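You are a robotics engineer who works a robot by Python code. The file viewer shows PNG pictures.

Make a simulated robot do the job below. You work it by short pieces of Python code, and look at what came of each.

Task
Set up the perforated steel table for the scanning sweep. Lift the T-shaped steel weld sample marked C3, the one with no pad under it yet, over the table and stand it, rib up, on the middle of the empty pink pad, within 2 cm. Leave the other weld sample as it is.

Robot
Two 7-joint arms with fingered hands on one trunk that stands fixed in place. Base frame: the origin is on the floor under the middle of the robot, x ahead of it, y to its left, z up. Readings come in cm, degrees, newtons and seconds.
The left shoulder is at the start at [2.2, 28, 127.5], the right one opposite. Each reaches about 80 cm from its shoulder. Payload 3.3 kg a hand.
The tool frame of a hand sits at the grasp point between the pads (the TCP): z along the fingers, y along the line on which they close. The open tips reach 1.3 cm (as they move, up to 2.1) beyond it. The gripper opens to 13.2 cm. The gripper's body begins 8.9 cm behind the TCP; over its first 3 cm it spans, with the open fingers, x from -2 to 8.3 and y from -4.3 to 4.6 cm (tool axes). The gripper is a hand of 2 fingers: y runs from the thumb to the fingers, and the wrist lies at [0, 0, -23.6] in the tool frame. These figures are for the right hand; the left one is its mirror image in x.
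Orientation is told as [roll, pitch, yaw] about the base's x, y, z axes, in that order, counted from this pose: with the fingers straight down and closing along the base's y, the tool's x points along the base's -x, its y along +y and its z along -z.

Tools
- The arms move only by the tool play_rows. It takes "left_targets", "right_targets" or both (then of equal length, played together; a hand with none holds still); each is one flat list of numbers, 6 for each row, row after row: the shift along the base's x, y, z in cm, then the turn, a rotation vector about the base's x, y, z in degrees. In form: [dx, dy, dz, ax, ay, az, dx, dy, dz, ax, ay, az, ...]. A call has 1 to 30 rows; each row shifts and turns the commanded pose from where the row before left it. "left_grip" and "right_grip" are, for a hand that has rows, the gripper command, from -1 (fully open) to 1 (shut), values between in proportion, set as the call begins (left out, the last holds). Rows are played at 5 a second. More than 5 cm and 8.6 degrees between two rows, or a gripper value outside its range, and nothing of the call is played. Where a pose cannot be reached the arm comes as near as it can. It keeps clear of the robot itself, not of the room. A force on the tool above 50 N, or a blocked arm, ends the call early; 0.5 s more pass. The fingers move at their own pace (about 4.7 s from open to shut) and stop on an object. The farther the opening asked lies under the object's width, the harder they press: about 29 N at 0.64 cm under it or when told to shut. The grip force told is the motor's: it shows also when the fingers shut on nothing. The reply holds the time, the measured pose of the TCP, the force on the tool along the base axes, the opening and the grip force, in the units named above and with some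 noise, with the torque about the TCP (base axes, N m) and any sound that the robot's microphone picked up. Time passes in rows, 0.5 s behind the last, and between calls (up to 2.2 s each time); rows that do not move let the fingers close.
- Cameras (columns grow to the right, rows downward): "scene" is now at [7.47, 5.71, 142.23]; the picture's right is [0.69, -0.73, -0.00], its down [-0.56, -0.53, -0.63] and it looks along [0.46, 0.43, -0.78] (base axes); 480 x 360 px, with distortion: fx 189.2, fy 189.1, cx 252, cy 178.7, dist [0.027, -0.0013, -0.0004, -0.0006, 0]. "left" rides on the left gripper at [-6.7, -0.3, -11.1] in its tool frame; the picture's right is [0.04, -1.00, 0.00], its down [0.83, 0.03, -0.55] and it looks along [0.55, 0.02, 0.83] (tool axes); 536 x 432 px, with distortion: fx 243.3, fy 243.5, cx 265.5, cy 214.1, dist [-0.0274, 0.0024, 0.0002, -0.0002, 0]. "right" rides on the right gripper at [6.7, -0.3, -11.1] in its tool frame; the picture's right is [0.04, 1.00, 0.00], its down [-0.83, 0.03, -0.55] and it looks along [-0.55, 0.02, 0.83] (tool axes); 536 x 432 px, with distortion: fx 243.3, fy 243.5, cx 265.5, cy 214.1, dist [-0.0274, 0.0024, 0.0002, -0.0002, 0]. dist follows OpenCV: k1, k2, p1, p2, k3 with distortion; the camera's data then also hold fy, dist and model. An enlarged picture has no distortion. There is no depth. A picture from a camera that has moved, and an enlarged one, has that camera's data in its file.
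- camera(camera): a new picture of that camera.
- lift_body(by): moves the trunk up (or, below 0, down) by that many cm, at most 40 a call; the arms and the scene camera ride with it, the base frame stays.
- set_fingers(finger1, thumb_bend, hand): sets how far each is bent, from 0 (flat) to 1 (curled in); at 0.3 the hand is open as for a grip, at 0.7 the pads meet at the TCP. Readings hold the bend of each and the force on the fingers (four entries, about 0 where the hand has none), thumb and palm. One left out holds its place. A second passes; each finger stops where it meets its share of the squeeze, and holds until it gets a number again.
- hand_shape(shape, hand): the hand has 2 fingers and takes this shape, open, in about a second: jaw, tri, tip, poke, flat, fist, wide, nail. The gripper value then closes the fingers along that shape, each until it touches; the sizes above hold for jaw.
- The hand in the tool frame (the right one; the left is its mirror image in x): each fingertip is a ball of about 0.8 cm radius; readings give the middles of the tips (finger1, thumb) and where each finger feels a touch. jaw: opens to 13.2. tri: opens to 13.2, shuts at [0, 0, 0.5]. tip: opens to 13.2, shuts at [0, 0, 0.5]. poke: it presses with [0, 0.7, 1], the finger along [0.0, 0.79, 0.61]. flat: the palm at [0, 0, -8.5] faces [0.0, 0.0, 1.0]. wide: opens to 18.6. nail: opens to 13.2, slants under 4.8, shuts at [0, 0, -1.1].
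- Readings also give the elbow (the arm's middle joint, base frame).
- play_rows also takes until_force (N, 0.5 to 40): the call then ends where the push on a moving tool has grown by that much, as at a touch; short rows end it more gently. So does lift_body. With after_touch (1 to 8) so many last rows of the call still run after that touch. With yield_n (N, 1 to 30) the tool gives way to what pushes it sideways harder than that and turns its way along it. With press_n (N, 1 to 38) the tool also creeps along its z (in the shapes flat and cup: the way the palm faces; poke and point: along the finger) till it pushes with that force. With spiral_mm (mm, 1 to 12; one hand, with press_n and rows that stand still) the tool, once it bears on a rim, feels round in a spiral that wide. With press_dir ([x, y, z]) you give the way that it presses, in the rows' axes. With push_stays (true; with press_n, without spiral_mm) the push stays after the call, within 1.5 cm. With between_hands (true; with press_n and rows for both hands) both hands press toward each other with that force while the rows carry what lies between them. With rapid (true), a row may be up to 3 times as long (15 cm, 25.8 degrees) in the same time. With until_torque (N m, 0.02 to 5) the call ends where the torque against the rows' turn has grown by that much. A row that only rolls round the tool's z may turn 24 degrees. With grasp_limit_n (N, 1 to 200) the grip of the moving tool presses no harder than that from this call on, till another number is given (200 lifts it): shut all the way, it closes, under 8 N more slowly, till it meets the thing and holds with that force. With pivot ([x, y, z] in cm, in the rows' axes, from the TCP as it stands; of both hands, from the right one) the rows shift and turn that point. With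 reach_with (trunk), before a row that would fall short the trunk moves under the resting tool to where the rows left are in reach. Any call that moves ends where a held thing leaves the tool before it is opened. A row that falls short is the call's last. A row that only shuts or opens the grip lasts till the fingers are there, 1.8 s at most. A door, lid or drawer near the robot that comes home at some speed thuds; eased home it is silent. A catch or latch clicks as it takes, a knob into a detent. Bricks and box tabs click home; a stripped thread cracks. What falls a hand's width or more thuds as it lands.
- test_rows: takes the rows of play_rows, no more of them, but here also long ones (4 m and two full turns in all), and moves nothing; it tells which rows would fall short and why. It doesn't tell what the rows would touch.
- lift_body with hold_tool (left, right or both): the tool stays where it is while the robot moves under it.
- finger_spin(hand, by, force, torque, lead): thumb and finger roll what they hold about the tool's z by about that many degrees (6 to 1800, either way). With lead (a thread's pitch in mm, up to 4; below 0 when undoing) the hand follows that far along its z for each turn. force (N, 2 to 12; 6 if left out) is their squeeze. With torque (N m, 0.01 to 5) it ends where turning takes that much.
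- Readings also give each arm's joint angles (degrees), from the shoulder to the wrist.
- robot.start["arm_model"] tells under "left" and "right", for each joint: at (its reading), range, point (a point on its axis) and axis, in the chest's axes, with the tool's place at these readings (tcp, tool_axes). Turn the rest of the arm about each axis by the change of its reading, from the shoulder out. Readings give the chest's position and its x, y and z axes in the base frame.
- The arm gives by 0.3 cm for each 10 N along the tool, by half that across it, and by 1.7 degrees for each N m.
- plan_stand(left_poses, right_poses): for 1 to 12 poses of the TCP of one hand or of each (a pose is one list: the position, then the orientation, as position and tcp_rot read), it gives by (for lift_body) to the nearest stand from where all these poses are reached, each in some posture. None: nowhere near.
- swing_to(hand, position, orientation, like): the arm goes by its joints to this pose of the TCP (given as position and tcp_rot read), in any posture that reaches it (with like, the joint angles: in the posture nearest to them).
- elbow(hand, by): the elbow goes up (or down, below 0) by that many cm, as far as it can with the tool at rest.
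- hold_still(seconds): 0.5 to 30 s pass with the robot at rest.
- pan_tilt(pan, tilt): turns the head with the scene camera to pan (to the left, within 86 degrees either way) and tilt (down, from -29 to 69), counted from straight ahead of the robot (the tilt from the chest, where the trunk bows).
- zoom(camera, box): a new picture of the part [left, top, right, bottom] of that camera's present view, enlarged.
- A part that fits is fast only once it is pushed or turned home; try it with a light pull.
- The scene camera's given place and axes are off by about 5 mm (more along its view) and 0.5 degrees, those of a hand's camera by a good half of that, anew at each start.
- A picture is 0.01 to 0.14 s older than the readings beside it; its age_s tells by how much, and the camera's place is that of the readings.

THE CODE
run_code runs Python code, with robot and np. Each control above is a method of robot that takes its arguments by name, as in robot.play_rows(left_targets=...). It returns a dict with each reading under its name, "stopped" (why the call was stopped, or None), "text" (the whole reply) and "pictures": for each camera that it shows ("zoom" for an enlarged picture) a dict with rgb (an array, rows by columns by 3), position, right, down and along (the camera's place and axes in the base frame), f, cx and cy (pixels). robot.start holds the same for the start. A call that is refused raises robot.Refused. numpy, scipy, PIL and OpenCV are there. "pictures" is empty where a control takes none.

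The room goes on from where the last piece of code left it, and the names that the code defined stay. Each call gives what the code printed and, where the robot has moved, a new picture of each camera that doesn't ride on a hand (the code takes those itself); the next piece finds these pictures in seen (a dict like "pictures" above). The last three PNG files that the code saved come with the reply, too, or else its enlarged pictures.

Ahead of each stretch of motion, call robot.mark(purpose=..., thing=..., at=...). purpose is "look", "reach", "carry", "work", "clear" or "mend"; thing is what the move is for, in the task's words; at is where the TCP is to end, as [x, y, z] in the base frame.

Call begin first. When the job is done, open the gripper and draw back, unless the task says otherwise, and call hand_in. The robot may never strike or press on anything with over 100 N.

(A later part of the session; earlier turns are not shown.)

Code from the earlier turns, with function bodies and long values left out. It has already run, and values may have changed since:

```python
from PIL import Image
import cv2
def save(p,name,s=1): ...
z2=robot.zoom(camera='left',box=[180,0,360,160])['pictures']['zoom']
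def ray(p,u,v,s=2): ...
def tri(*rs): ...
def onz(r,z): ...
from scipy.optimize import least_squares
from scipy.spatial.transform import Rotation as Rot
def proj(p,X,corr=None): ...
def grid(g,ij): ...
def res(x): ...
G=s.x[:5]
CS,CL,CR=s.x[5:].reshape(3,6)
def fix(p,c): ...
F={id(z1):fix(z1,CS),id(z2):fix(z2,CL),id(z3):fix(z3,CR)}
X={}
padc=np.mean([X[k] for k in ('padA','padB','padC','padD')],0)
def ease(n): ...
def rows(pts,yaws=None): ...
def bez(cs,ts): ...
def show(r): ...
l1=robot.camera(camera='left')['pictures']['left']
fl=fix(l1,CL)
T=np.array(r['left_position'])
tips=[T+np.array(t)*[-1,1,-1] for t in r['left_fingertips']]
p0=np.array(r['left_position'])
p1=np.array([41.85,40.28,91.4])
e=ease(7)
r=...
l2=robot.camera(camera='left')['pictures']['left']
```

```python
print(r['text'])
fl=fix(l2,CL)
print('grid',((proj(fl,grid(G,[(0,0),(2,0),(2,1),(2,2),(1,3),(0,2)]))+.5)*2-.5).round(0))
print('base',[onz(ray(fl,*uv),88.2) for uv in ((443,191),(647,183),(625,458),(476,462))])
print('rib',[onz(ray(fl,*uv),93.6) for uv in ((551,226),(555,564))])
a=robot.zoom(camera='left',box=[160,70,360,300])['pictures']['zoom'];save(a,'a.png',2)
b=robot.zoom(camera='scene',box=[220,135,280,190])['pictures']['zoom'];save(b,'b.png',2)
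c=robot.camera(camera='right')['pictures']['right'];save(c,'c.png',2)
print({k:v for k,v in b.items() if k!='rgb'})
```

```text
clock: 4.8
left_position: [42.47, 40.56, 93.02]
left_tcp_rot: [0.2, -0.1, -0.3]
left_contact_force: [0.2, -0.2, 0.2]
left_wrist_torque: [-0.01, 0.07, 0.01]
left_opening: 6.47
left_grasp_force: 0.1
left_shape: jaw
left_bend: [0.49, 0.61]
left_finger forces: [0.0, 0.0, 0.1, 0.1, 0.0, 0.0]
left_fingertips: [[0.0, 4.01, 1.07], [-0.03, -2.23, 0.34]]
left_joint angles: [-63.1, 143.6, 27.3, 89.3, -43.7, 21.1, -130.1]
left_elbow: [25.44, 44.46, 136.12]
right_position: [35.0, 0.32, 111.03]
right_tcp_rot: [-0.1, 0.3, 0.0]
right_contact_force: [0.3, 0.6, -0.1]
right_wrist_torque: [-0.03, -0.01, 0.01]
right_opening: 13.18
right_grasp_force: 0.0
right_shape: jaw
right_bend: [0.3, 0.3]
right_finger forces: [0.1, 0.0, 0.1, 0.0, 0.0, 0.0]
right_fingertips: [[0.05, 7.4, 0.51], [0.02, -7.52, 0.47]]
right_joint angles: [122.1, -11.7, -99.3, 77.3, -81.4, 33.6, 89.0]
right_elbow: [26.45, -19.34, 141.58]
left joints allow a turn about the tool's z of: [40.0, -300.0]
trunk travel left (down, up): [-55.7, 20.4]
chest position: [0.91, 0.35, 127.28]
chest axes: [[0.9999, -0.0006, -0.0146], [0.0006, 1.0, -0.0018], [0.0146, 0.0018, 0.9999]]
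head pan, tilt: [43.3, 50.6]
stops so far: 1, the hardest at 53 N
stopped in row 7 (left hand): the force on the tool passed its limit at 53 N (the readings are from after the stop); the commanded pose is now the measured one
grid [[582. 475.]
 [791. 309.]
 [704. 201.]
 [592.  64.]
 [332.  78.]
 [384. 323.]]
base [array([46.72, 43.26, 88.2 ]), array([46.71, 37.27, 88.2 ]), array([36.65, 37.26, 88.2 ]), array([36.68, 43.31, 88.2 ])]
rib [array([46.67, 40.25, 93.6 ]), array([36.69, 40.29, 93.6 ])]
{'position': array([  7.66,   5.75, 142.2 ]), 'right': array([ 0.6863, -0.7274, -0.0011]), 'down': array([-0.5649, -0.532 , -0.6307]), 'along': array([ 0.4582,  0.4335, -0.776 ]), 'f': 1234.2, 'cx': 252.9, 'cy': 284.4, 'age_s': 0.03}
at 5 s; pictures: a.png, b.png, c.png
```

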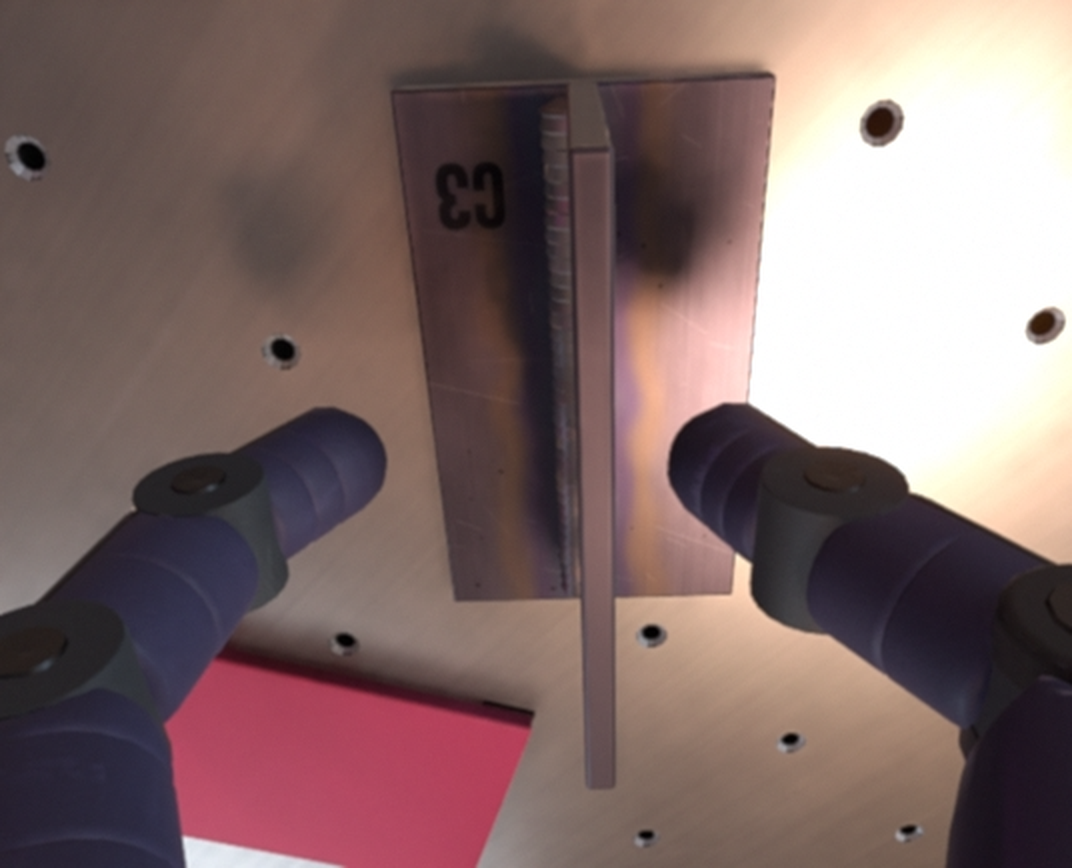

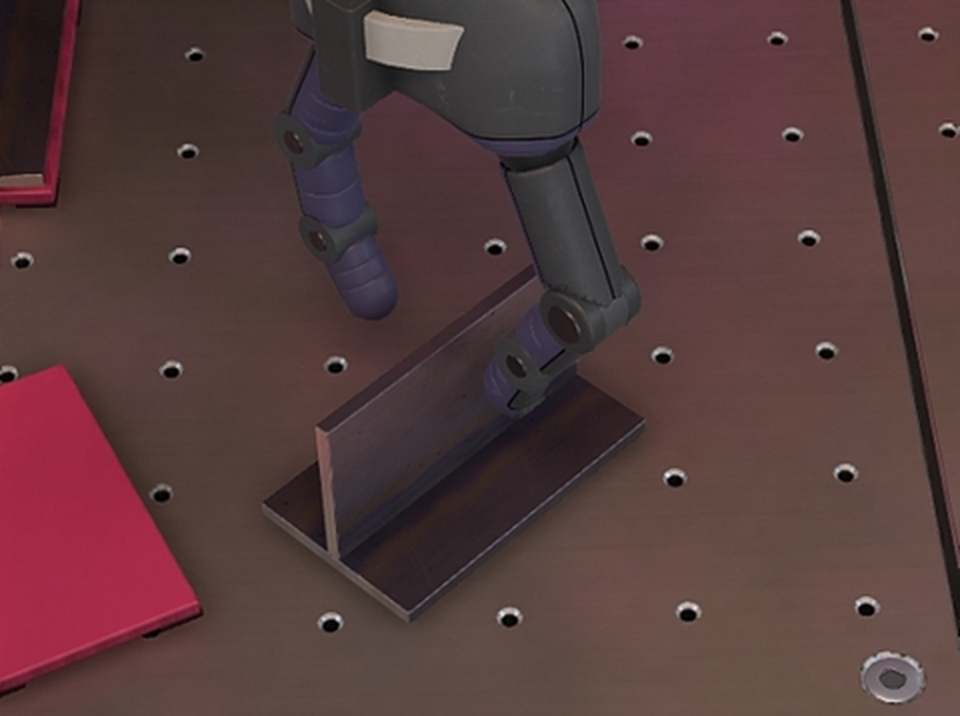

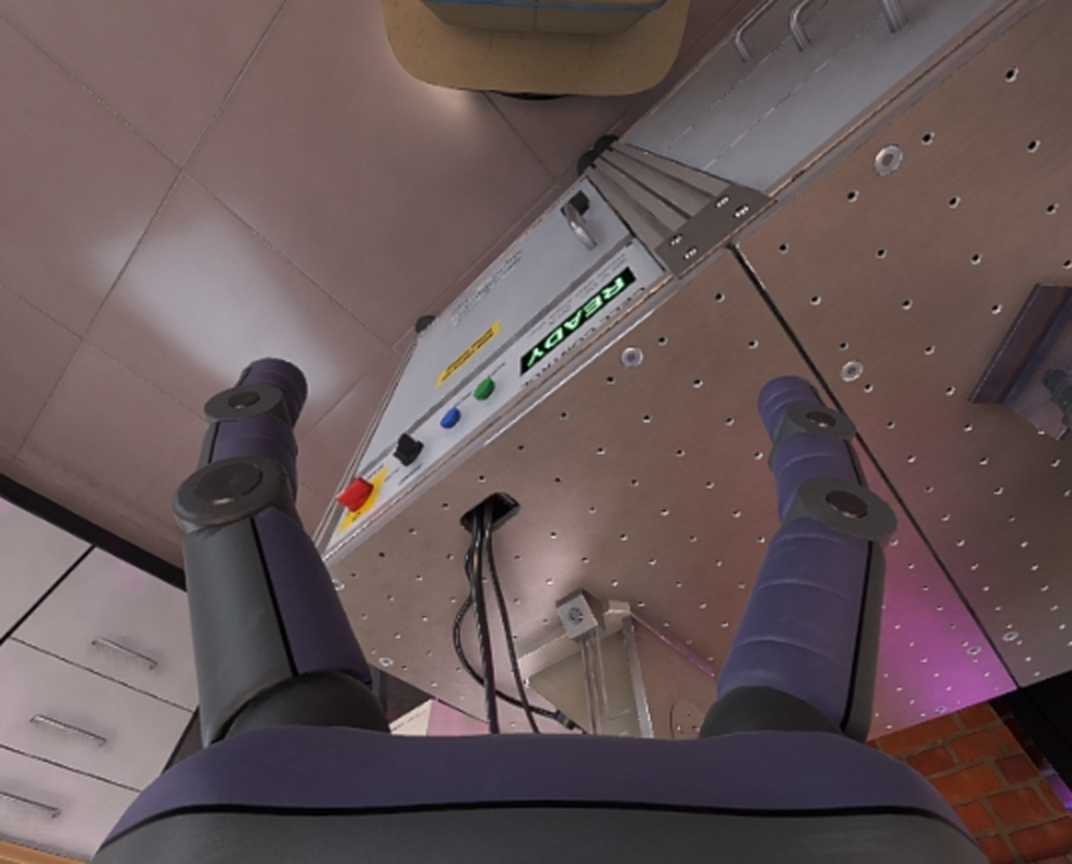

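```python
M=robot.start['arm_model']['left']
def fk(q,rd):
    R=np.eye(3);t=np.zeros(3);pts=[]
    for i in range(7):
        p=np.array(M['point'][i]);pts.append(R@p+t)
        ax=np.array(M['axis'][i]);ax=ax/np.linalg.norm(ax)
        Ri=Rot.from_rotvec(ax*np.radians(q[i]-M['at'][i])).as_matrix()
        t=t+R@(p-Ri@p);R=R@Ri
    C=np.array(rd['chest axes']).T;c=np.array(rd['chest position'])
    return C@(R@np.array(M['tcp'])+t)+c,C@R@np.array(M['tool_axes']).T,np.array(pts)@C.T+c
q=np.array(r['left_joint angles'])
p,R,pts=fk(q,r);print(p.round(2),R.round(3),pts.round(1))
def ik(pos,yaw,ez,q0):
    Rt=Rot.from_euler('z',yaw,degrees=True).as_matrix()@np.diag([-1,1,-1])
    def f(q):
        p,R,pts=fk(q,r)
        return np.r_[p-pos,np.degrees(Rot.from_matrix(R@Rt.T).as_rotvec()),pts[3,2]-ez]
    s=least_squares(f,q0);return s.x,np.abs(s.fun).max()
for pos,yaw in (([42.47,40.56,93.4],0),([41.8,40.3,91.8],0),([41.8,40.3,96.8],0),([31.9,47.7,96.8],71),([31.9,47.7,92.3],71),([31.9,47.7,106],71)):
    print(pos,yaw);q0=q.copy()
    for ez in (138,136,134,132,130,127,124,120):
        q0,e=ik(np.array(pos),yaw,ez,q0);print('  ',ez,q0.round(0),round(e,2),fk(q0,r)[2][3].round(0))
print(robot.test_rows(left_targets=[-0.35,-0.15,-0.8,0,0,0]*2)['text'])
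```

```text
[42.25 40.53 93.31] [[-1.     0.004  0.004]
 [ 0.004  1.     0.002]
 [-0.004  0.002 -1.   ]] [[  2.5  21.5 127.4]
 [  2.5  28.1 127.4]
 [  8.8  33.3 130.5]
 [ 25.4  44.3 135.8]
 [ 40.2  38.8 123.5]
 [ 42.2  40.5 116.9]
 [ 42.2  40.5 111.4]]
[42.47, 40.56, 93.4] 0
   138 [ -59.  152.   12.   90.  -27.   26. -122.] 0.0 [ 26.  41. 138.]
   136 [ -63.  145.   26.   88.  -42.   22. -129.] 0.0 [ 26.  44. 136.]
   134 [ -67.  140.   38.   86.  -53.   19. -135.] 0.0 [ 25.  46. 134.]
   132 [ -73.  136.   50.   84.  -63.   14. -140.] 0.0 [ 25.  47. 132.]
   130 [ -79.  134.   62.   82.  -71.   10. -144.] 0.0 [ 24.  47. 130.]
   127 [ -89.  132.   81.   79.  -81.    2. -149.] 0.0 [ 24.  48. 127.]
   124 [-100.  132.  101.   75.  -91.   -8. -153.] 0.0 [ 24.  48. 124.]
   120 [-113.  137.  129.   69. -105.  -24. -157.] 0.0 [ 24.  46. 120.]
[41.8, 40.3, 91.8] 0
   138 [ -60.  157.    4.   92.  -16.   25. -116.] 0.0 [ 27.  39. 138.]
   136 [ -63.  147.   21.   90.  -36.   21. -126.] 0.0 [ 26.  43. 136.]
   134 [ -67.  141.   33.   89.  -48.   18. -132.] 0.0 [ 25.  45. 134.]
   132 [ -73.  137.   45.   87.  -57.   14. -137.] 0.0 [ 25.  46. 132.]
   130 [ -78.  134.   57.   85.  -66.   10. -141.] 0.0 [ 24.  47. 130.]
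   127 [ -88.  131.   76.   82.  -76.    3. -147.] 0.0 [ 24.  48. 127.]
   124 [ -99.  131.   95.   78.  -86.   -6. -151.] 0.0 [ 24.  48. 124.]
   120 [-113.  135.  122.   73.  -99.  -20. -155.] 0.0 [ 23.  47. 120.]
[41.8, 40.3, 96.8] 0
   138 [ -57.  143.   28.   92.  -48.   23. -130.] 0.0 [ 24.  45. 138.]
   136 [ -62.  138.   39.   91.  -58.   20. -135.] 0.0 [ 24.  46. 136.]
   134 [ -67.  135.   50.   89.  -67.   16. -139.] 0.0 [ 24.  47. 134.]
   132 [ -73.  132.   62.   87.  -74.   12. -142.] 0.0 [ 24.  48. 132.]
   130 [ -80.  131.   74.   85.  -82.    7. -145.] 0.0 [ 23.  48. 130.]
   127 [ -91.  130.   93.   81.  -92.   -1. -148.] 0.0 [ 24.  48. 127.]
   124 [-101.  132.  112.   78. -102.  -11. -151.] 0.0 [ 24.  48. 124.]
   120 [-113.  139.  140.   70. -117.  -28. -151.] 0.0 [ 25.  46. 120.]
[31.9, 47.7, 96.8] 71
   138 [-39. 122.  14. 109. -54.  13. -70.] 0.0 [ 15.  52. 138.]
   136 [-43. 117.  23. 109. -62.  11. -72.] 0.0 [ 14.  53. 136.]
   134 [-49. 113.  34. 108. -69.   9. -74.] 0.0 [ 14.  54. 134.]
   132 [-57. 110.  48. 107. -76.   7. -76.] 0.0 [ 14.  55. 132.]
   130 [-69. 107.  64. 106. -82.   4. -77.] 0.0 [ 13.  55. 130.]
   127 [-92. 106.  94. 104. -92.  -0. -79.] 0.0 [ 13.  55. 127.]
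   124 [-114.  109.  123.  102. -101.   -5.  -80.] 0.0 [ 14.  55. 124.]
   120 [-131.  116.  151.   99. -114.  -13.  -80.] 0.0 [ 15.  54. 120.]
[31.9, 47.7, 92.3] 71
   138 [-47. 130.   5. 108. -36.  12. -66.] 0.0 [ 18.  50. 138.]
   136 [-49. 123.  14. 107. -46.   9. -69.] 0.0 [ 17.  52. 136.]
   134 [-53. 118.  24. 106. -55.   7. -72.] 0.0 [ 16.  53. 134.]
   132 [-59. 114.  36. 105. -62.   5. -75.] 0.0 [ 15.  54. 132.]
   130 [-68. 110.  50. 104. -69.   2. -77.] 0.0 [ 14.  55. 130.]
   127 [-88. 107.  77. 102. -79.  -2. -80.] 0.0 [ 14.  55. 127.]
   124 [-111.  108.  107.  101.  -88.   -7.  -82.] 0.0 [ 13.  55. 124.]
   120 [-133.  113.  140.   98. -100.  -14.  -84.] 0.0 [ 13.  54. 120.]
[31.9, 47.7, 106] 71
   138 [-32. 116.  34. 108. -82.  20. -75.] 0.0 [ 12.  54. 138.]
   136 [-40. 113.  47. 107. -89.  17. -76.] 0.0 [ 13.  54. 136.]
   134 [-51. 110.  62. 105. -95.  14. -77.] 0.0 [ 13.  55. 134.]
   132 [ -64.  109.   80.  104. -102.   11.  -78.] 0.0 [ 14.  55. 132.]
   130 [ -79.  109.  100.  103. -109.    8.  -78.] 0.0 [ 14.  55. 130.]
   127 [ -99.  112.  127.  100. -119.    2.  -78.] 0.0 [ 16.  54. 127.]
   124 [-111.  119.  150.   98. -131.   -5.  -76.] 0.0 [ 18.  53. 124.]
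   120 [-118.  134.  177.   93. -155.  -17.  -67.] 0.0 [ 22.  49. 120.]
every row is in reach
left fingertips at the last pose, as now bent (base frame): [[41.3, 43.4, 91.1], [41.3, 37.9, 91.5]]
at 5 s; pictures: scene
```

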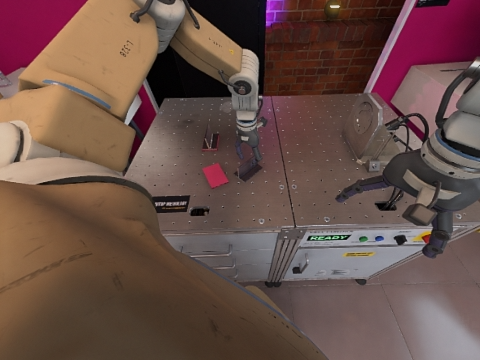

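```python
robot.mark(purpose='mend',thing='T-shaped steel weld sample C3',at=[42.47,40.56,93.02])
r=robot.lift_body(by=-6,hold_tool='left')
print(r['text'])
```

```text
clock: 6.7
left_position: [42.24, 40.74, 93.5]
left_tcp_rot: [0.2, -0.4, -0.2]
left_contact_force: [0.1, 0.4, 0.0]
left_wrist_torque: [0.0, 0.0, 0.01]
left_opening: 2.95
left_grasp_force: 0.0
left_shape: jaw
left_bend: [0.61, 0.61]
left_finger forces: [0.0, 0.0, 0.0, 0.0, 0.0, 0.1]
left_fingertips: [[0.06, 2.31, 0.48], [-0.04, -2.32, 0.37]]
left_joint angles: [-52.2, 142.6, 27.4, 93.6, -50.0, 25.4, -130.5]
left_elbow: [23.05, 44.83, 133.62]
right_position: [34.65, 0.22, 105.18]
right_tcp_rot: [-0.1, 0.0, 0.1]
right_contact_force: [0.1, 0.0, 0.5]
right_wrist_torque: [0.01, 0.02, 0.03]
right_opening: 13.18
right_grasp_force: 0.0
right_shape: jaw
right_bend: [0.3, 0.3]
right_finger forces: [0.0, 0.0, 0.0, 0.0, 0.0, 0.0]
right_fingertips: [[0.05, 7.4, 0.51], [0.02, -7.52, 0.47]]
right_joint angles: [121.3, -11.2, -96.6, 78.3, -83.8, 31.3, 89.4]
right_elbow: [26.75, -19.48, 135.48]
trunk travel left (down, up): [-49.7, 26.4]
chest position: [0.97, 0.25, 121.58]
chest axes: [[0.9997, 0.0, -0.0242], [0.0, 1.0, -0.0019], [0.0242, 0.0019, 0.9997]]
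head pan, tilt: [43.4, 50.6]
stops so far: 1, the hardest at 53 N
at 7 s; pictures: scene
```

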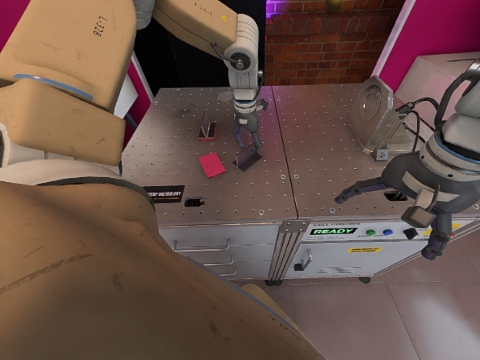

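```python
rr=robot.camera(camera='left');l3=rr['pictures']['left'];save(l3,'l3.png',2)
print(rr['text']);print(l3['position'])
fl=fix(l3,CL)
im=np.array(Image.open('l3.png'))
for uv in (proj(fl,np.array([[46.8,43.23,88.2],[46.77,37.31,88.2],[36.89,37.37,88.2],[36.87,43.28,88.2],[46.8,40.26,93.6],[36.9,40.31,93.6],X['padC'],X['padD']]))+.5)*2-.5: cv2.circle(im,tuple(int(round(a)) for a in uv),3,(0,255,0),-1)
for uv in (proj(fl,grid(G,[(0,0),(2,0),(2,1),(2,2),(1,3),(0,2),(0,-1),(-1,1)]))+.5)*2-.5: cv2.circle(im,tuple(int(round(a)) for a in uv),2,(0,255,255),-1)
Image.fromarray(im).save('l3.png')
```

```text
taken
[ 48.82  40.45 104.44]
at 7 s; pictures: l3.png
```

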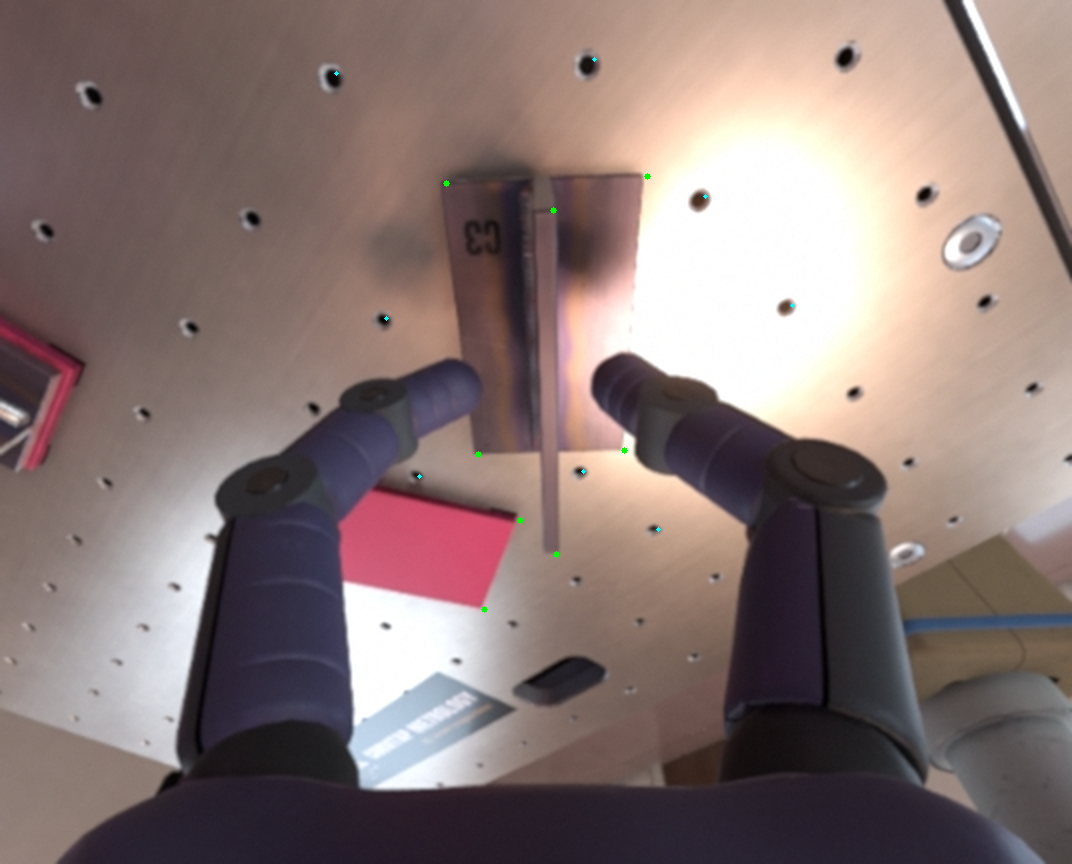

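```python
robot.mark(purpose='reach',thing='T-shaped steel weld sample C3',at=[41.85,40.38,91.5])
d=np.array([-0.35,-0.35,-1.9,-0.15,0.3,0])
r=robot.play_rows(left_targets=[float(v) for w in np.diff(ease(5)) for v in d*w],until_force=8)
show(r)
if r['stopped'] is None and np.linalg.norm(np.array(r['left_position'])-[41.85,40.38,91.5])<0.5:
    r=robot.play_rows(left_targets=[0]*6,left_grip=1)
    print(r['text'])
l4=robot.camera(camera='left')['pictures']['left'];save(l4,'l4.png',2)
```

```text
None {'clock': 8.8, 'left_position': [41.63, 40.14, 91.68], 'left_tcp_rot': [0.2, -0.4, -0.2], 'left_contact_force': [0.6, 0.9, 0.3], 'left_wrist_torque': [0.01, 0.02, -0.01], 'left_opening': 2.95, 'left_grasp_force': 0.1, 'left_shape': 'jaw', 'left_bend': [0.61, 0.61], 'left_finger forces': [0.0, 0.1, 0.0, 0.0, 0.0, 0.0], 'left_fingertips': [[0.06, 2.31, 0.48], [-0.04, -2.32, 0.37]], 'left_joint angles': [-54.3, 142.2, 27.5, 95.1, -48.3, 22.7, -129.1], 'left_elbow': [23.35, 44.78, 132.86]}
clock: 11.4
left_position: [41.58, 40.21, 91.75]
left_tcp_rot: [-0.1, 0.0, -0.2]
left_contact_force: [1.4, 0.3, -0.2]
left_mean force: [-0.07, 0.31, -0.05]
left_wrist_torque: [0.04, -0.02, -0.02]
left_opening: 0.23
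left_grasp_force: 29.1
left_shape: jaw
left_bend: [0.7, 0.7]
left_finger forces: [25.9, 0.0, 0.0, 0.0, 25.7, 0.1]
left_fingertips: [[-0.04, 0.74, 0.53], [-0.04, -0.68, 0.36]]
left_touch: [[0.02, 0.35, 0.53], [0.01, -0.18, 0.29]]
left_joint angles: [-54.5, 142.4, 27.5, 94.8, -48.3, 23.2, -129.2]
left_elbow: [23.35, 44.78, 132.86]
right_position: [34.68, 0.22, 105.13]
right_tcp_rot: [-0.1, 0.0, 0.1]
right_contact_force: [-1.0, 0.0, -1.1]
right_mean force: [0.05, -0.08, -0.04]
right_wrist_torque: [0.02, 0.01, 0.02]
right_opening: 13.18
right_grasp_force: 0.1
right_shape: jaw
right_bend: [0.3, 0.3]
right_finger forces: [0.0, 0.0, 0.1, 0.0, 0.1, 0.0]
right_fingertips: [[0.05, 7.4, 0.51], [0.02, -7.52, 0.47]]
right_joint angles: [121.3, -11.1, -96.6, 78.5, -83.8, 31.3, 89.5]
right_elbow: [26.89, -19.52, 135.35]
left joints allow a turn about the tool's z of: [40.0, -310.0]
trunk travel left (down, up): [-49.7, 26.4]
chest position: [1.01, 0.28, 121.57]
chest axes: [[0.9997, -0.0001, -0.0246], [0.0, 1.0, -0.0022], [0.0246, 0.0022, 0.9997]]
head pan, tilt: [43.3, 50.6]
stops so far: 1, the hardest at 53 N
at 11 s; pictures: scene, l4.png
```

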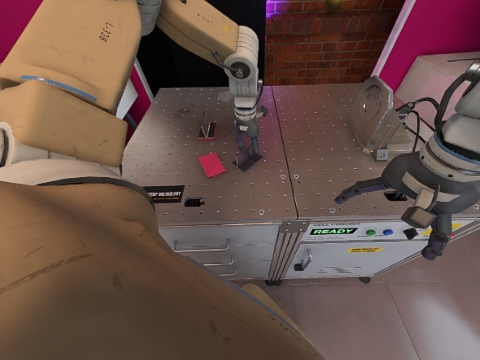

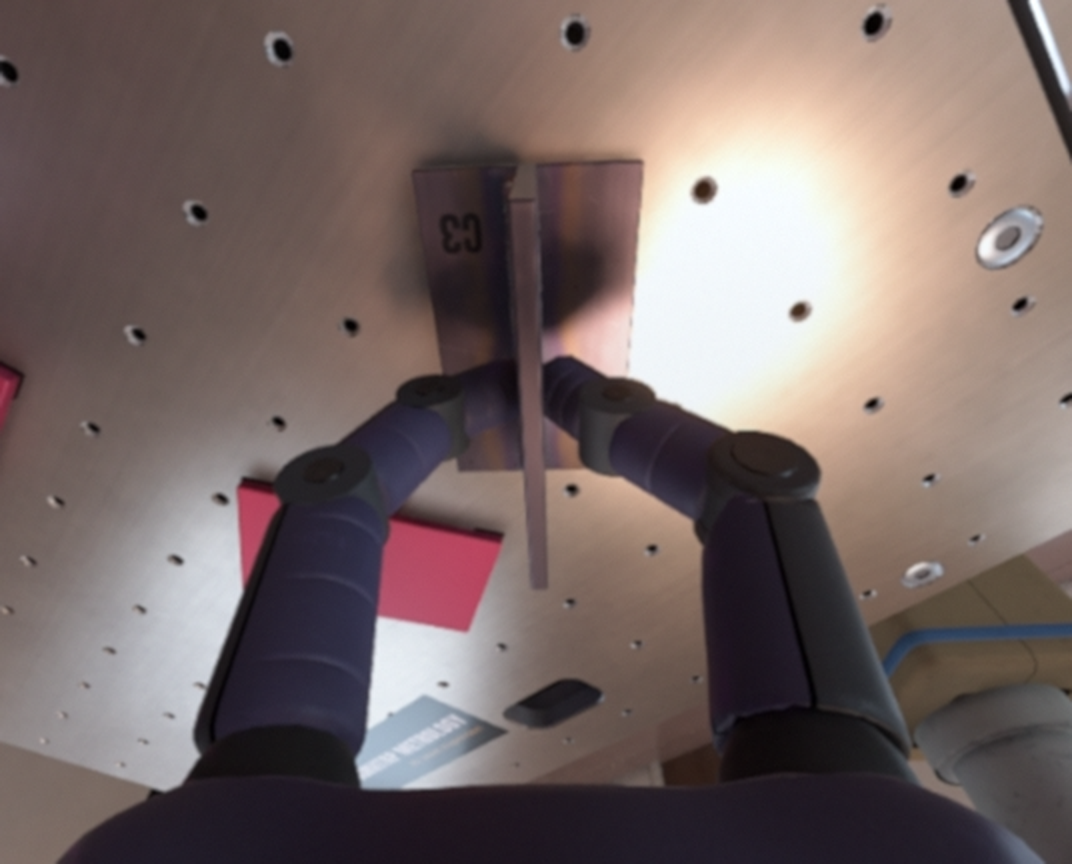

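```python
p0=np.array(r['left_position']);zg=p0[2];p1=np.array([31.86,47.5,94.6])
e=ease(20)
pts=bez([p0,p0+[0,0,5],p0+[0,0,8],p1+[0,0,5],p1+[0,0,2.5],p1],e)
u=np.clip((np.linspace(0,1,21)-0.15)/0.8,0,1);yaws=71.2*u*u*(3-2*u)
R_=rows(pts,yaws);print(np.abs(np.array(R_).reshape(-1,6)).max(0))
t=robot.test_rows(left_targets=R_+[0,0,-2.6,0,0,0]);print(t['text'])
if 'every row is in reach' in t['text']:
    robot.mark(purpose='carry',thing='T-shaped steel weld sample C3',at=[31.86,47.5,92.3])
    r=robot.play_rows(left_targets=R_);print(r['text'])
    l5=robot.camera(camera='left')['pictures']['left'];save(l5,'l5.png',2)
    s5=robot.zoom(camera='scene',box=[175,125,255,190])['pictures']['zoom'];save(s5,'s5.png',2)
```

```text
[1.34215608 1.00661706 1.00799412 0.         0.         6.64023438]
every row is in reach
left fingertips at the last pose, as now bent (base frame): [[31.2, 47.7, 91.4], [32.6, 47.2, 91.6]]
clock: 15.7
left_position: [31.94, 47.45, 94.62]
left_tcp_rot: [0.0, 0.1, 71.1]
left_contact_force: [-0.7, -0.2, -3.5]
left_wrist_torque: [0.01, 0.01, 0.02]
left_opening: 0.23
left_grasp_force: 28.6
left_shape: jaw
left_bend: [0.7, 0.7]
left_finger forces: [25.9, 0.1, 0.0, 0.0, 25.7, 0.0]
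left_fingertips: [[-0.04, 0.74, 0.53], [-0.04, -0.68, 0.36]]
left_touch: [[0.02, 0.28, 0.38], [0.02, -0.21, 0.42]]
left_joint angles: [-33.8, 118.7, 22.1, 111.2, -66.3, 15.7, -70.5]
left_elbow: [13.18, 53.22, 132.6]
right_position: [34.67, 0.23, 105.13]
right_tcp_rot: [-0.1, 0.0, 0.1]
right_contact_force: [1.0, 0.7, -0.5]
right_wrist_torque: [-0.01, -0.02, 0.0]
right_opening: 13.18
right_grasp_force: 0.1
right_shape: jaw
right_bend: [0.3, 0.3]
right_finger forces: [0.1, 0.0, 0.0, 0.1, 0.0, 0.0]
right_fingertips: [[0.05, 7.4, 0.51], [0.02, -7.52, 0.47]]
right_joint angles: [121.2, -11.0, -96.6, 78.5, -83.7, 31.3, 89.4]
right_elbow: [26.85, -19.64, 135.66]
left joints allow a turn about the tool's z of: [100.0, -240.0]
trunk travel left (down, up): [-49.7, 26.4]
chest position: [0.85, 0.31, 121.52]
chest axes: [[0.9997, -0.0001, -0.024], [0.0, 1.0, -0.0028], [0.024, 0.0028, 0.9997]]
head pan, tilt: [43.3, 50.6]
stops so far: 1, the hardest at 53 N
at 16 s; pictures: scene, l5.png, s5.png
```

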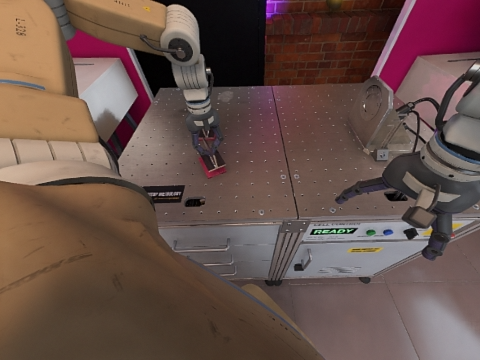

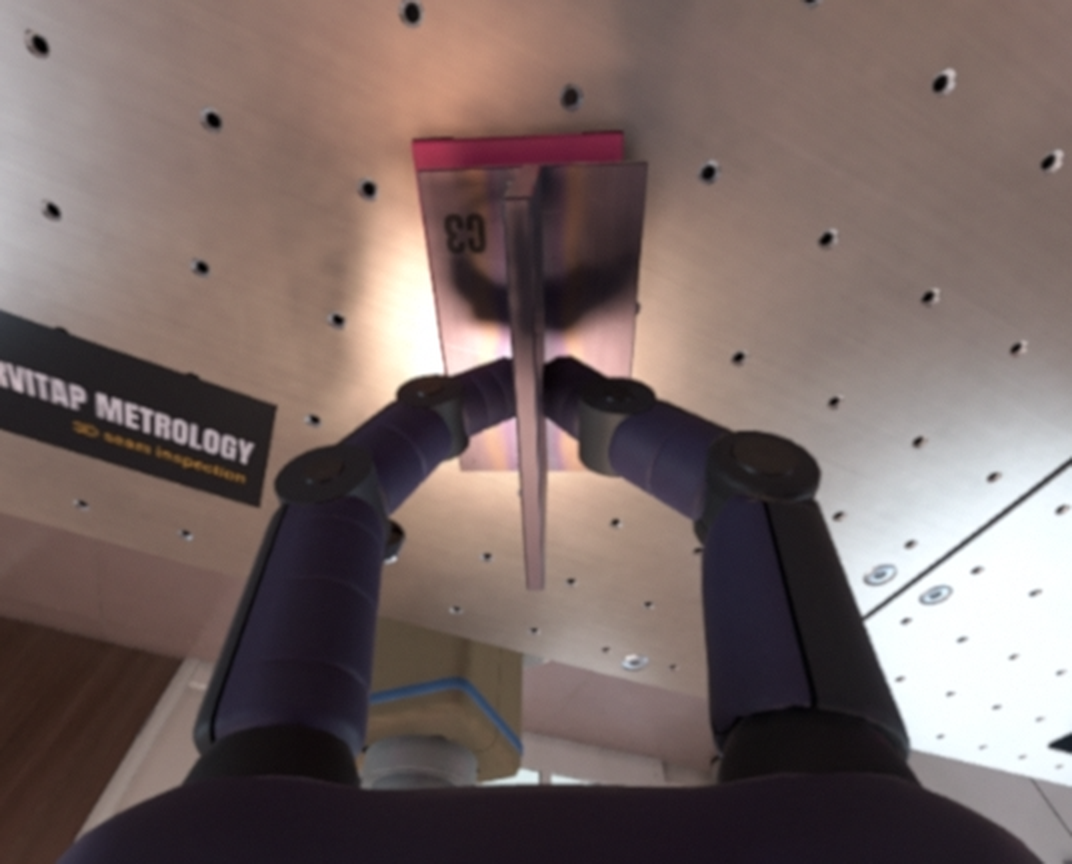

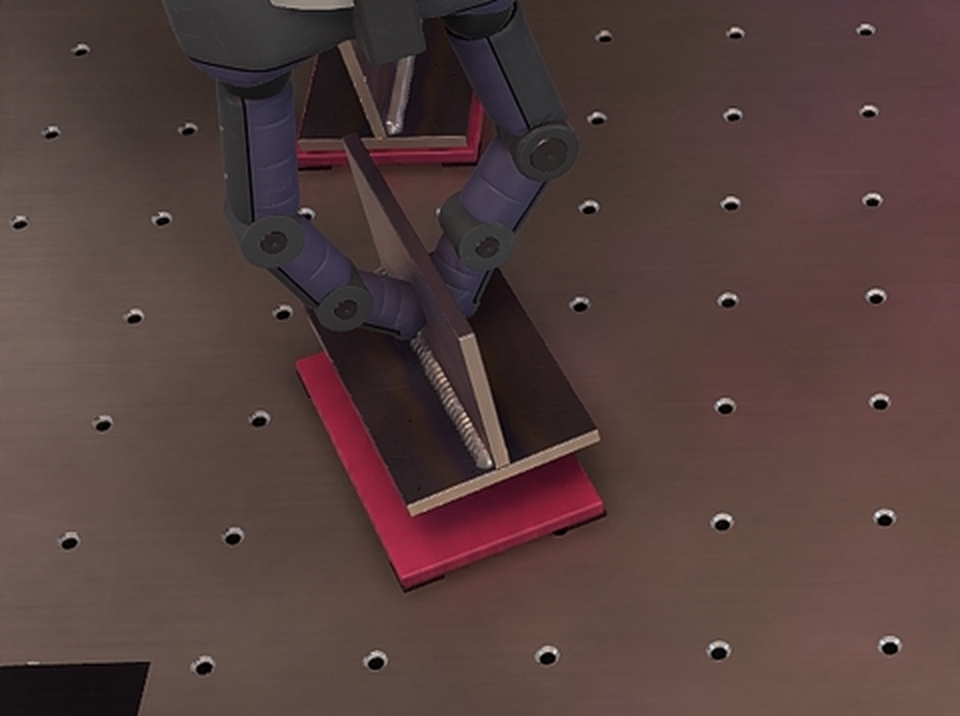

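```python
fl=fix(l5,CL);fs=fix(s5,CS);zb_=88.2+94.62-zg
pf=[onz(ray(fl,*uv),88.3) for uv in ((413,142),(624,133))];sf=[onz(ray(fl,*uv),zb_) for uv in ((417,171),(648,162))]
pn=[onz(ray(fs,*uv),88.3) for uv in ((403,579),(605,502))];sn=[onz(ray(fs,*uv),zb_) for uv in ((409,506),(598,430))]
print(pf,sf,pn,sn,sep='\n');print(np.mean(pf,0)-np.mean(sf,0),np.mean(pn,0)-np.mean(sn,0))
print(tri(ray(fl,535,589),ray(fs,467,336)),tri(ray(fl,516,199),ray(fs,350,135)),tri(ray(fl,460,471),ray(fs,409,506)))
```

```text
[array([30.39, 53.91, 88.3 ]), array([36.45, 51.82, 88.3 ])]
[array([30.78, 53.21, 91.07]), array([36.48, 51.23, 91.07])]
[array([27.17, 43.88, 88.3 ]), array([33.31, 41.76, 88.3 ])]
[array([27.91, 43.71, 91.07]), array([33.64, 41.98, 91.07])]
[-0.21   0.645 -2.77 ] [-0.535 -0.025 -2.77 ]
(array([30.31, 42.85, 96.59]), [0.17, 0.17]) (array([33.55, 52.25, 96.51]), [0.16, 0.16]) (array([27.69, 43.71, 91.2 ]), [0.2, 0.2])
at 16 s; pictures: none, as the robot has not moved
```

```python
robot.mark(purpose='carry',thing='T-shaped steel weld sample C3',at=[31.62,47.75,92.3])
R_=[-.12,.11,-.4,0,0,0, -.12,.11,-.45,0,0,0, -.08,.08,-.45,0,0,0, 0,0,-.35,0,0,0, 0,0,-.25,0,0,0]+[0,0,-.15,0,0,0]*6
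r=robot.play_rows(left_targets=R_,until_force=3.5);print(r['text'])
s6=robot.zoom(camera='scene',box=[175,125,255,190])['pictures']['zoom'];save(s6,'s6.png',2)
l6=robot.camera(camera='left')['pictures']['left'];save(l6,'l6.png',2)
```

```text
clock: 18.4
left_position: [31.72, 47.74, 92.3]
left_tcp_rot: [0.1, 0.1, 71.0]
left_contact_force: [0.2, 1.3, -2.7]
left_wrist_torque: [0.02, 0.04, 0.05]
left_opening: 0.24
left_grasp_force: 28.5
left_shape: jaw
left_bend: [0.7, 0.7]
left_finger forces: [26.6, 0.1, 0.0, 0.1, 26.5, 0.0]
left_fingertips: [[-0.04, 0.74, 0.53], [-0.04, -0.68, 0.36]]
left_touch: [[0.05, 0.33, 0.5], [0.01, -0.2, 0.36]]
left_joint angles: [-37.5, 117.8, 21.1, 110.7, -63.0, 12.7, -71.0]
left_elbow: [13.66, 53.19, 131.22]
right_position: [34.85, 0.23, 105.08]
right_tcp_rot: [-0.1, 0.0, 0.1]
right_contact_force: [0.0, -0.6, 0.7]
right_wrist_torque: [-0.01, 0.0, -0.02]
right_opening: 13.18
right_grasp_force: 0.1
right_shape: jaw
right_bend: [0.3, 0.3]
right_finger forces: [0.0, 0.0, 0.0, 0.0, 0.0, 0.0]
right_fingertips: [[0.05, 7.4, 0.51], [0.02, -7.52, 0.47]]
right_joint angles: [121.2, -11.0, -96.7, 78.4, -83.7, 31.3, 89.3]
right_elbow: [26.85, -19.64, 135.66]
left joints allow a turn about the tool's z of: [110.0, -240.0]
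trunk travel left (down, up): [-49.7, 26.4]
chest position: [0.85, 0.29, 121.52]
chest axes: [[0.9997, 0.0, -0.0239], [0.0, 1.0, -0.0026], [0.0239, 0.0026, 0.9997]]
head pan, tilt: [43.3, 50.6]
stops so far: 1, the hardest at 53 N
stopped in row 11 (left hand): the force on the tool changed by as much as was asked; the commanded pose now lies on the row's line, as far along as the tool got
at 18 s; pictures: scene, s6.png, l6.png
```

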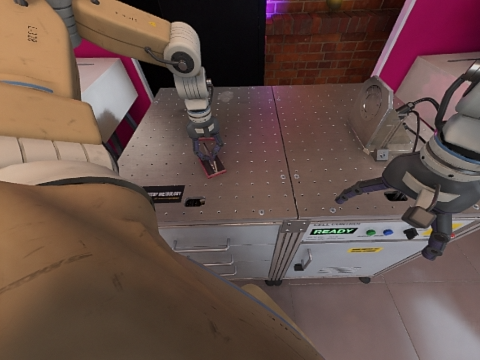

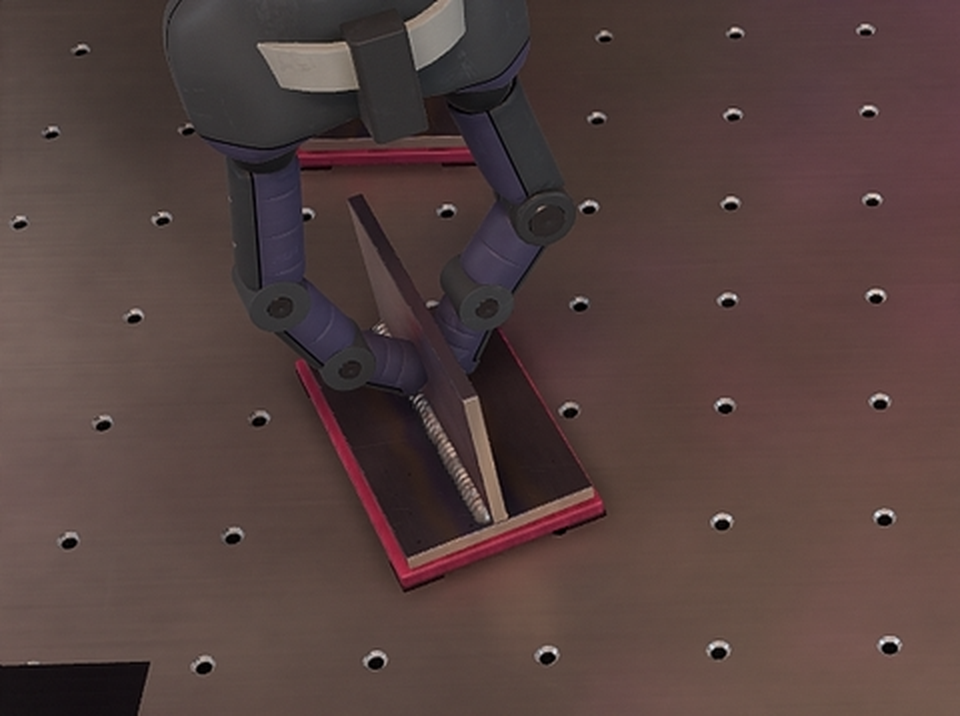

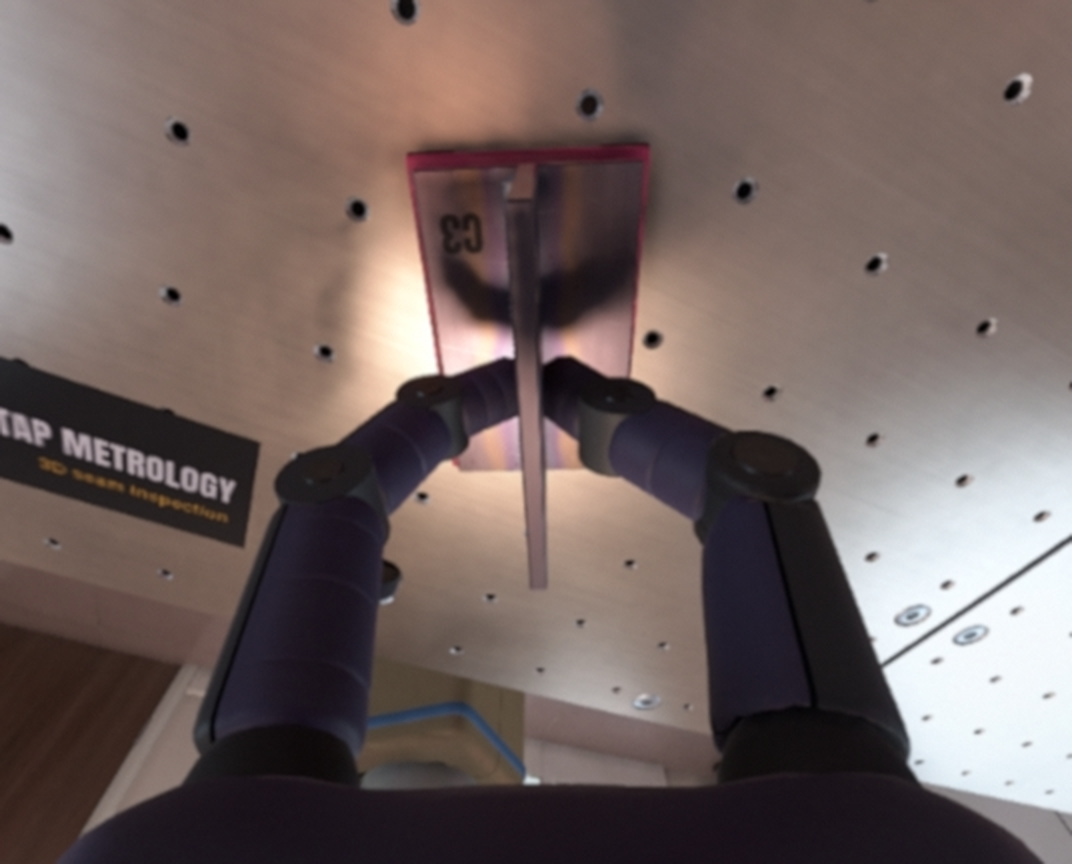

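```python
p0=np.array(r['left_position']);p1=p0+[0,0,13]
R_=rows(bez([p0,p1],ease(13)))
t=robot.test_rows(left_targets=R_);print(t['text'])
if 'every row is in reach' in t['text']:
    robot.mark(purpose='clear',thing='T-shaped steel weld sample C3',at=[float(v) for v in p1])
    r=robot.play_rows(left_targets=[0]*6,left_grip=0.5);show(r)
    if r['stopped'] is None and r['left_opening']>2:
        r=robot.play_rows(left_targets=R_,left_grip=-1);print(r['text'])
s7=robot.zoom(camera='scene',box=[165,110,265,190])['pictures']['zoom'];save(s7,'s7.png',2)
l7=robot.camera(camera='left')['pictures']['left'];save(l7,'l7.png',2)
```

```text
every row is in reach
left fingertips at the last pose, as now bent (base frame): [[30.9, 48.0, 104.7], [32.3, 47.5, 104.9]]
None {'clock': 20.0, 'left_position': [31.6, 47.65, 92.12], 'left_tcp_rot': [0.0, 0.1, 71.0], 'left_contact_force': [-0.9, -0.3, 1.4], 'left_mean force': [0.03, -0.03, -0.23], 'left_wrist_torque': [0.02, -0.01, 0.0], 'left_opening': 3.24, 'left_grasp_force': 0.0, 'left_shape': 'jaw', 'left_bend': [0.6, 0.61], 'left_finger forces': [0.1, 0.0, 0.1, 0.0, 0.1, 0.1], 'left_fingertips': [[0.12, 2.5, 0.57], [-0.02, -2.47, 0.45]], 'left_joint angles': [-37.7, 117.7, 21.1, 110.8, -62.8, 12.5, -71.0], 'left_elbow': [13.74, 53.24, 131.04]}
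clock: 23.0
left_position: [31.57, 47.81, 105.12]
left_tcp_rot: [0.1, 0.1, 71.1]
left_contact_force: [1.0, -0.1, 0.3]
left_wrist_torque: [-0.01, -0.01, -0.01]
left_opening: 13.03
left_grasp_force: 0.1
left_shape: jaw
left_bend: [0.3, 0.31]
left_finger forces: [0.0, 0.1, 0.0, 0.0, 0.0, 0.0]
left_fingertips: [[-0.01, 7.46, 0.46], [-0.02, -7.53, 0.42]]
left_joint angles: [-14.6, 129.4, 13.6, 109.0, -70.1, 33.1, -73.6]
left_elbow: [10.3, 49.95, 139.25]
right_position: [34.84, 0.2, 105.08]
right_tcp_rot: [-0.1, 0.0, 0.1]
right_contact_force: [1.0, 0.1, 0.7]
right_wrist_torque: [0.02, 0.01, -0.01]
right_opening: 13.18
right_grasp_force: 0.1
right_shape: jaw
right_bend: [0.3, 0.3]
right_finger forces: [0.0, 0.1, 0.1, 0.0, 0.0, 0.0]
right_fingertips: [[0.05, 7.4, 0.51], [0.02, -7.52, 0.47]]
right_joint angles: [121.2, -11.1, -96.7, 78.2, -83.8, 31.4, 89.2]
right_elbow: [26.85, -19.64, 135.66]
left joints allow a turn about the tool's z of: [100.0, -240.0]
trunk travel left (down, up): [-49.7, 26.4]
chest position: [0.92, 0.24, 121.54]
chest axes: [[0.9997, -0.0001, -0.0236], [0.0, 1.0, -0.0022], [0.0236, 0.0022, 0.9997]]
head pan, tilt: [43.4, 50.6]
stops so far: 1, the hardest at 53 N
at 23 s; pictures: scene, s7.png, l7.png
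```

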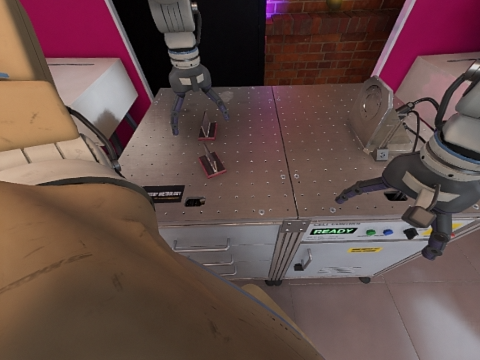

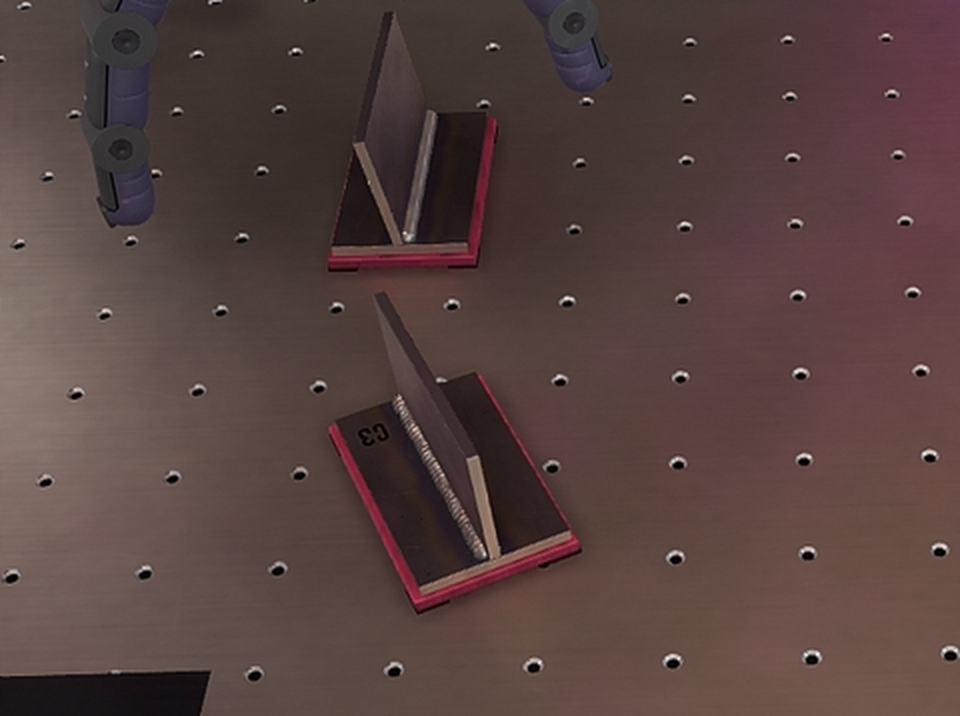

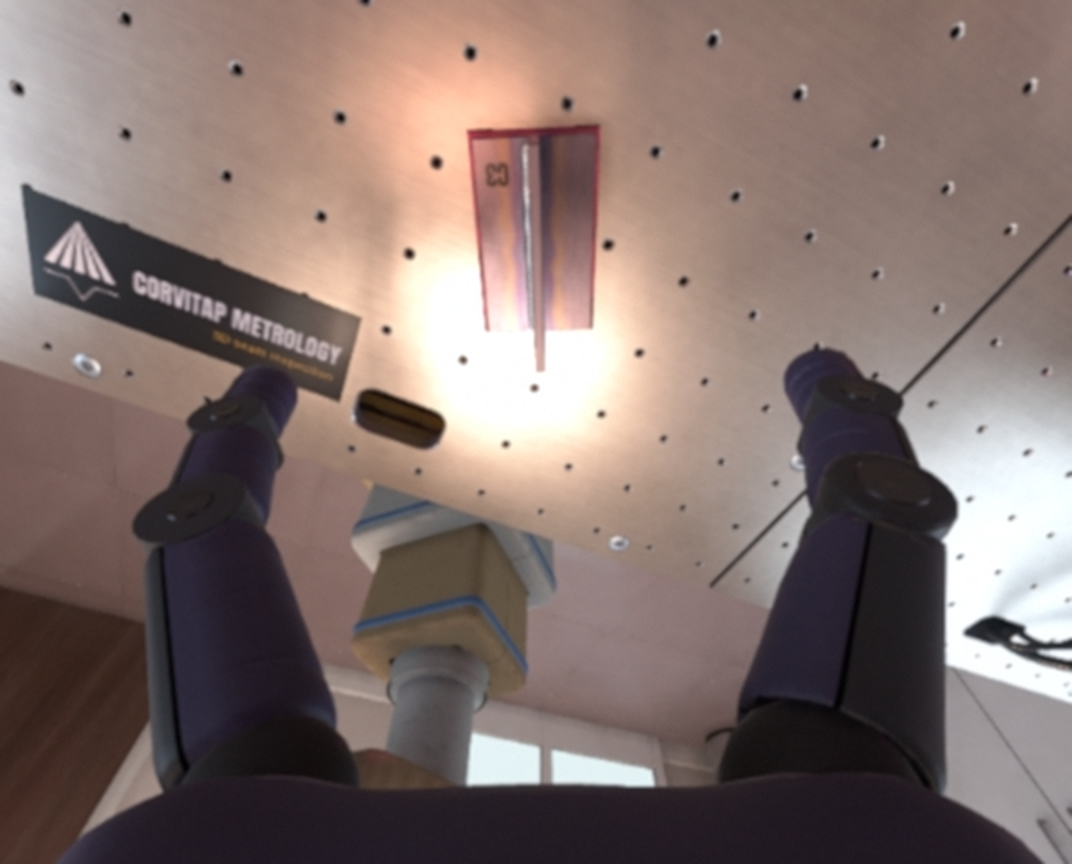

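```python
fs=fix(s7,CS)
sc=np.mean([onz(ray(fs,*uv),88.72) for uv in ((335,419),(475,373),(570,531),(419,587))],0)
print('sample',sc,'pad',padc,'offset',np.linalg.norm((sc-padc)[:2]))
print('pad corners now',[onz(ray(fs,*uv),88.3) for uv in ((328,427),(579,540),(415,602))])
print('other pad',[onz(ray(fs,*uv),88.35) for uv in ((329,260),(478,258),(497,118))],'rib',[onz(ray(fs,*uv),94.2) for uv in ((359,143),(388,12))])
```

```text
sample [31.9775 47.8125 88.72  ] pad [31.9175 47.7375 88.3025] offset 0.09604686356149082
pad corners now [array([30.56, 53.79, 88.3 ]), array([33.32, 41.84, 88.3 ]), array([27.19, 43.97, 88.3 ])]
other pad [array([36.9 , 62.25, 88.35]), array([41.43, 57.53, 88.35]), array([48.81, 65.01, 88.35])] rib [array([38.81, 60.58, 94.2 ]), array([45.78, 67.64, 94.2 ])]
at 23 s; pictures: none, as the robot has not moved
```

Request:
hand_in()

```text
Handed in.
```

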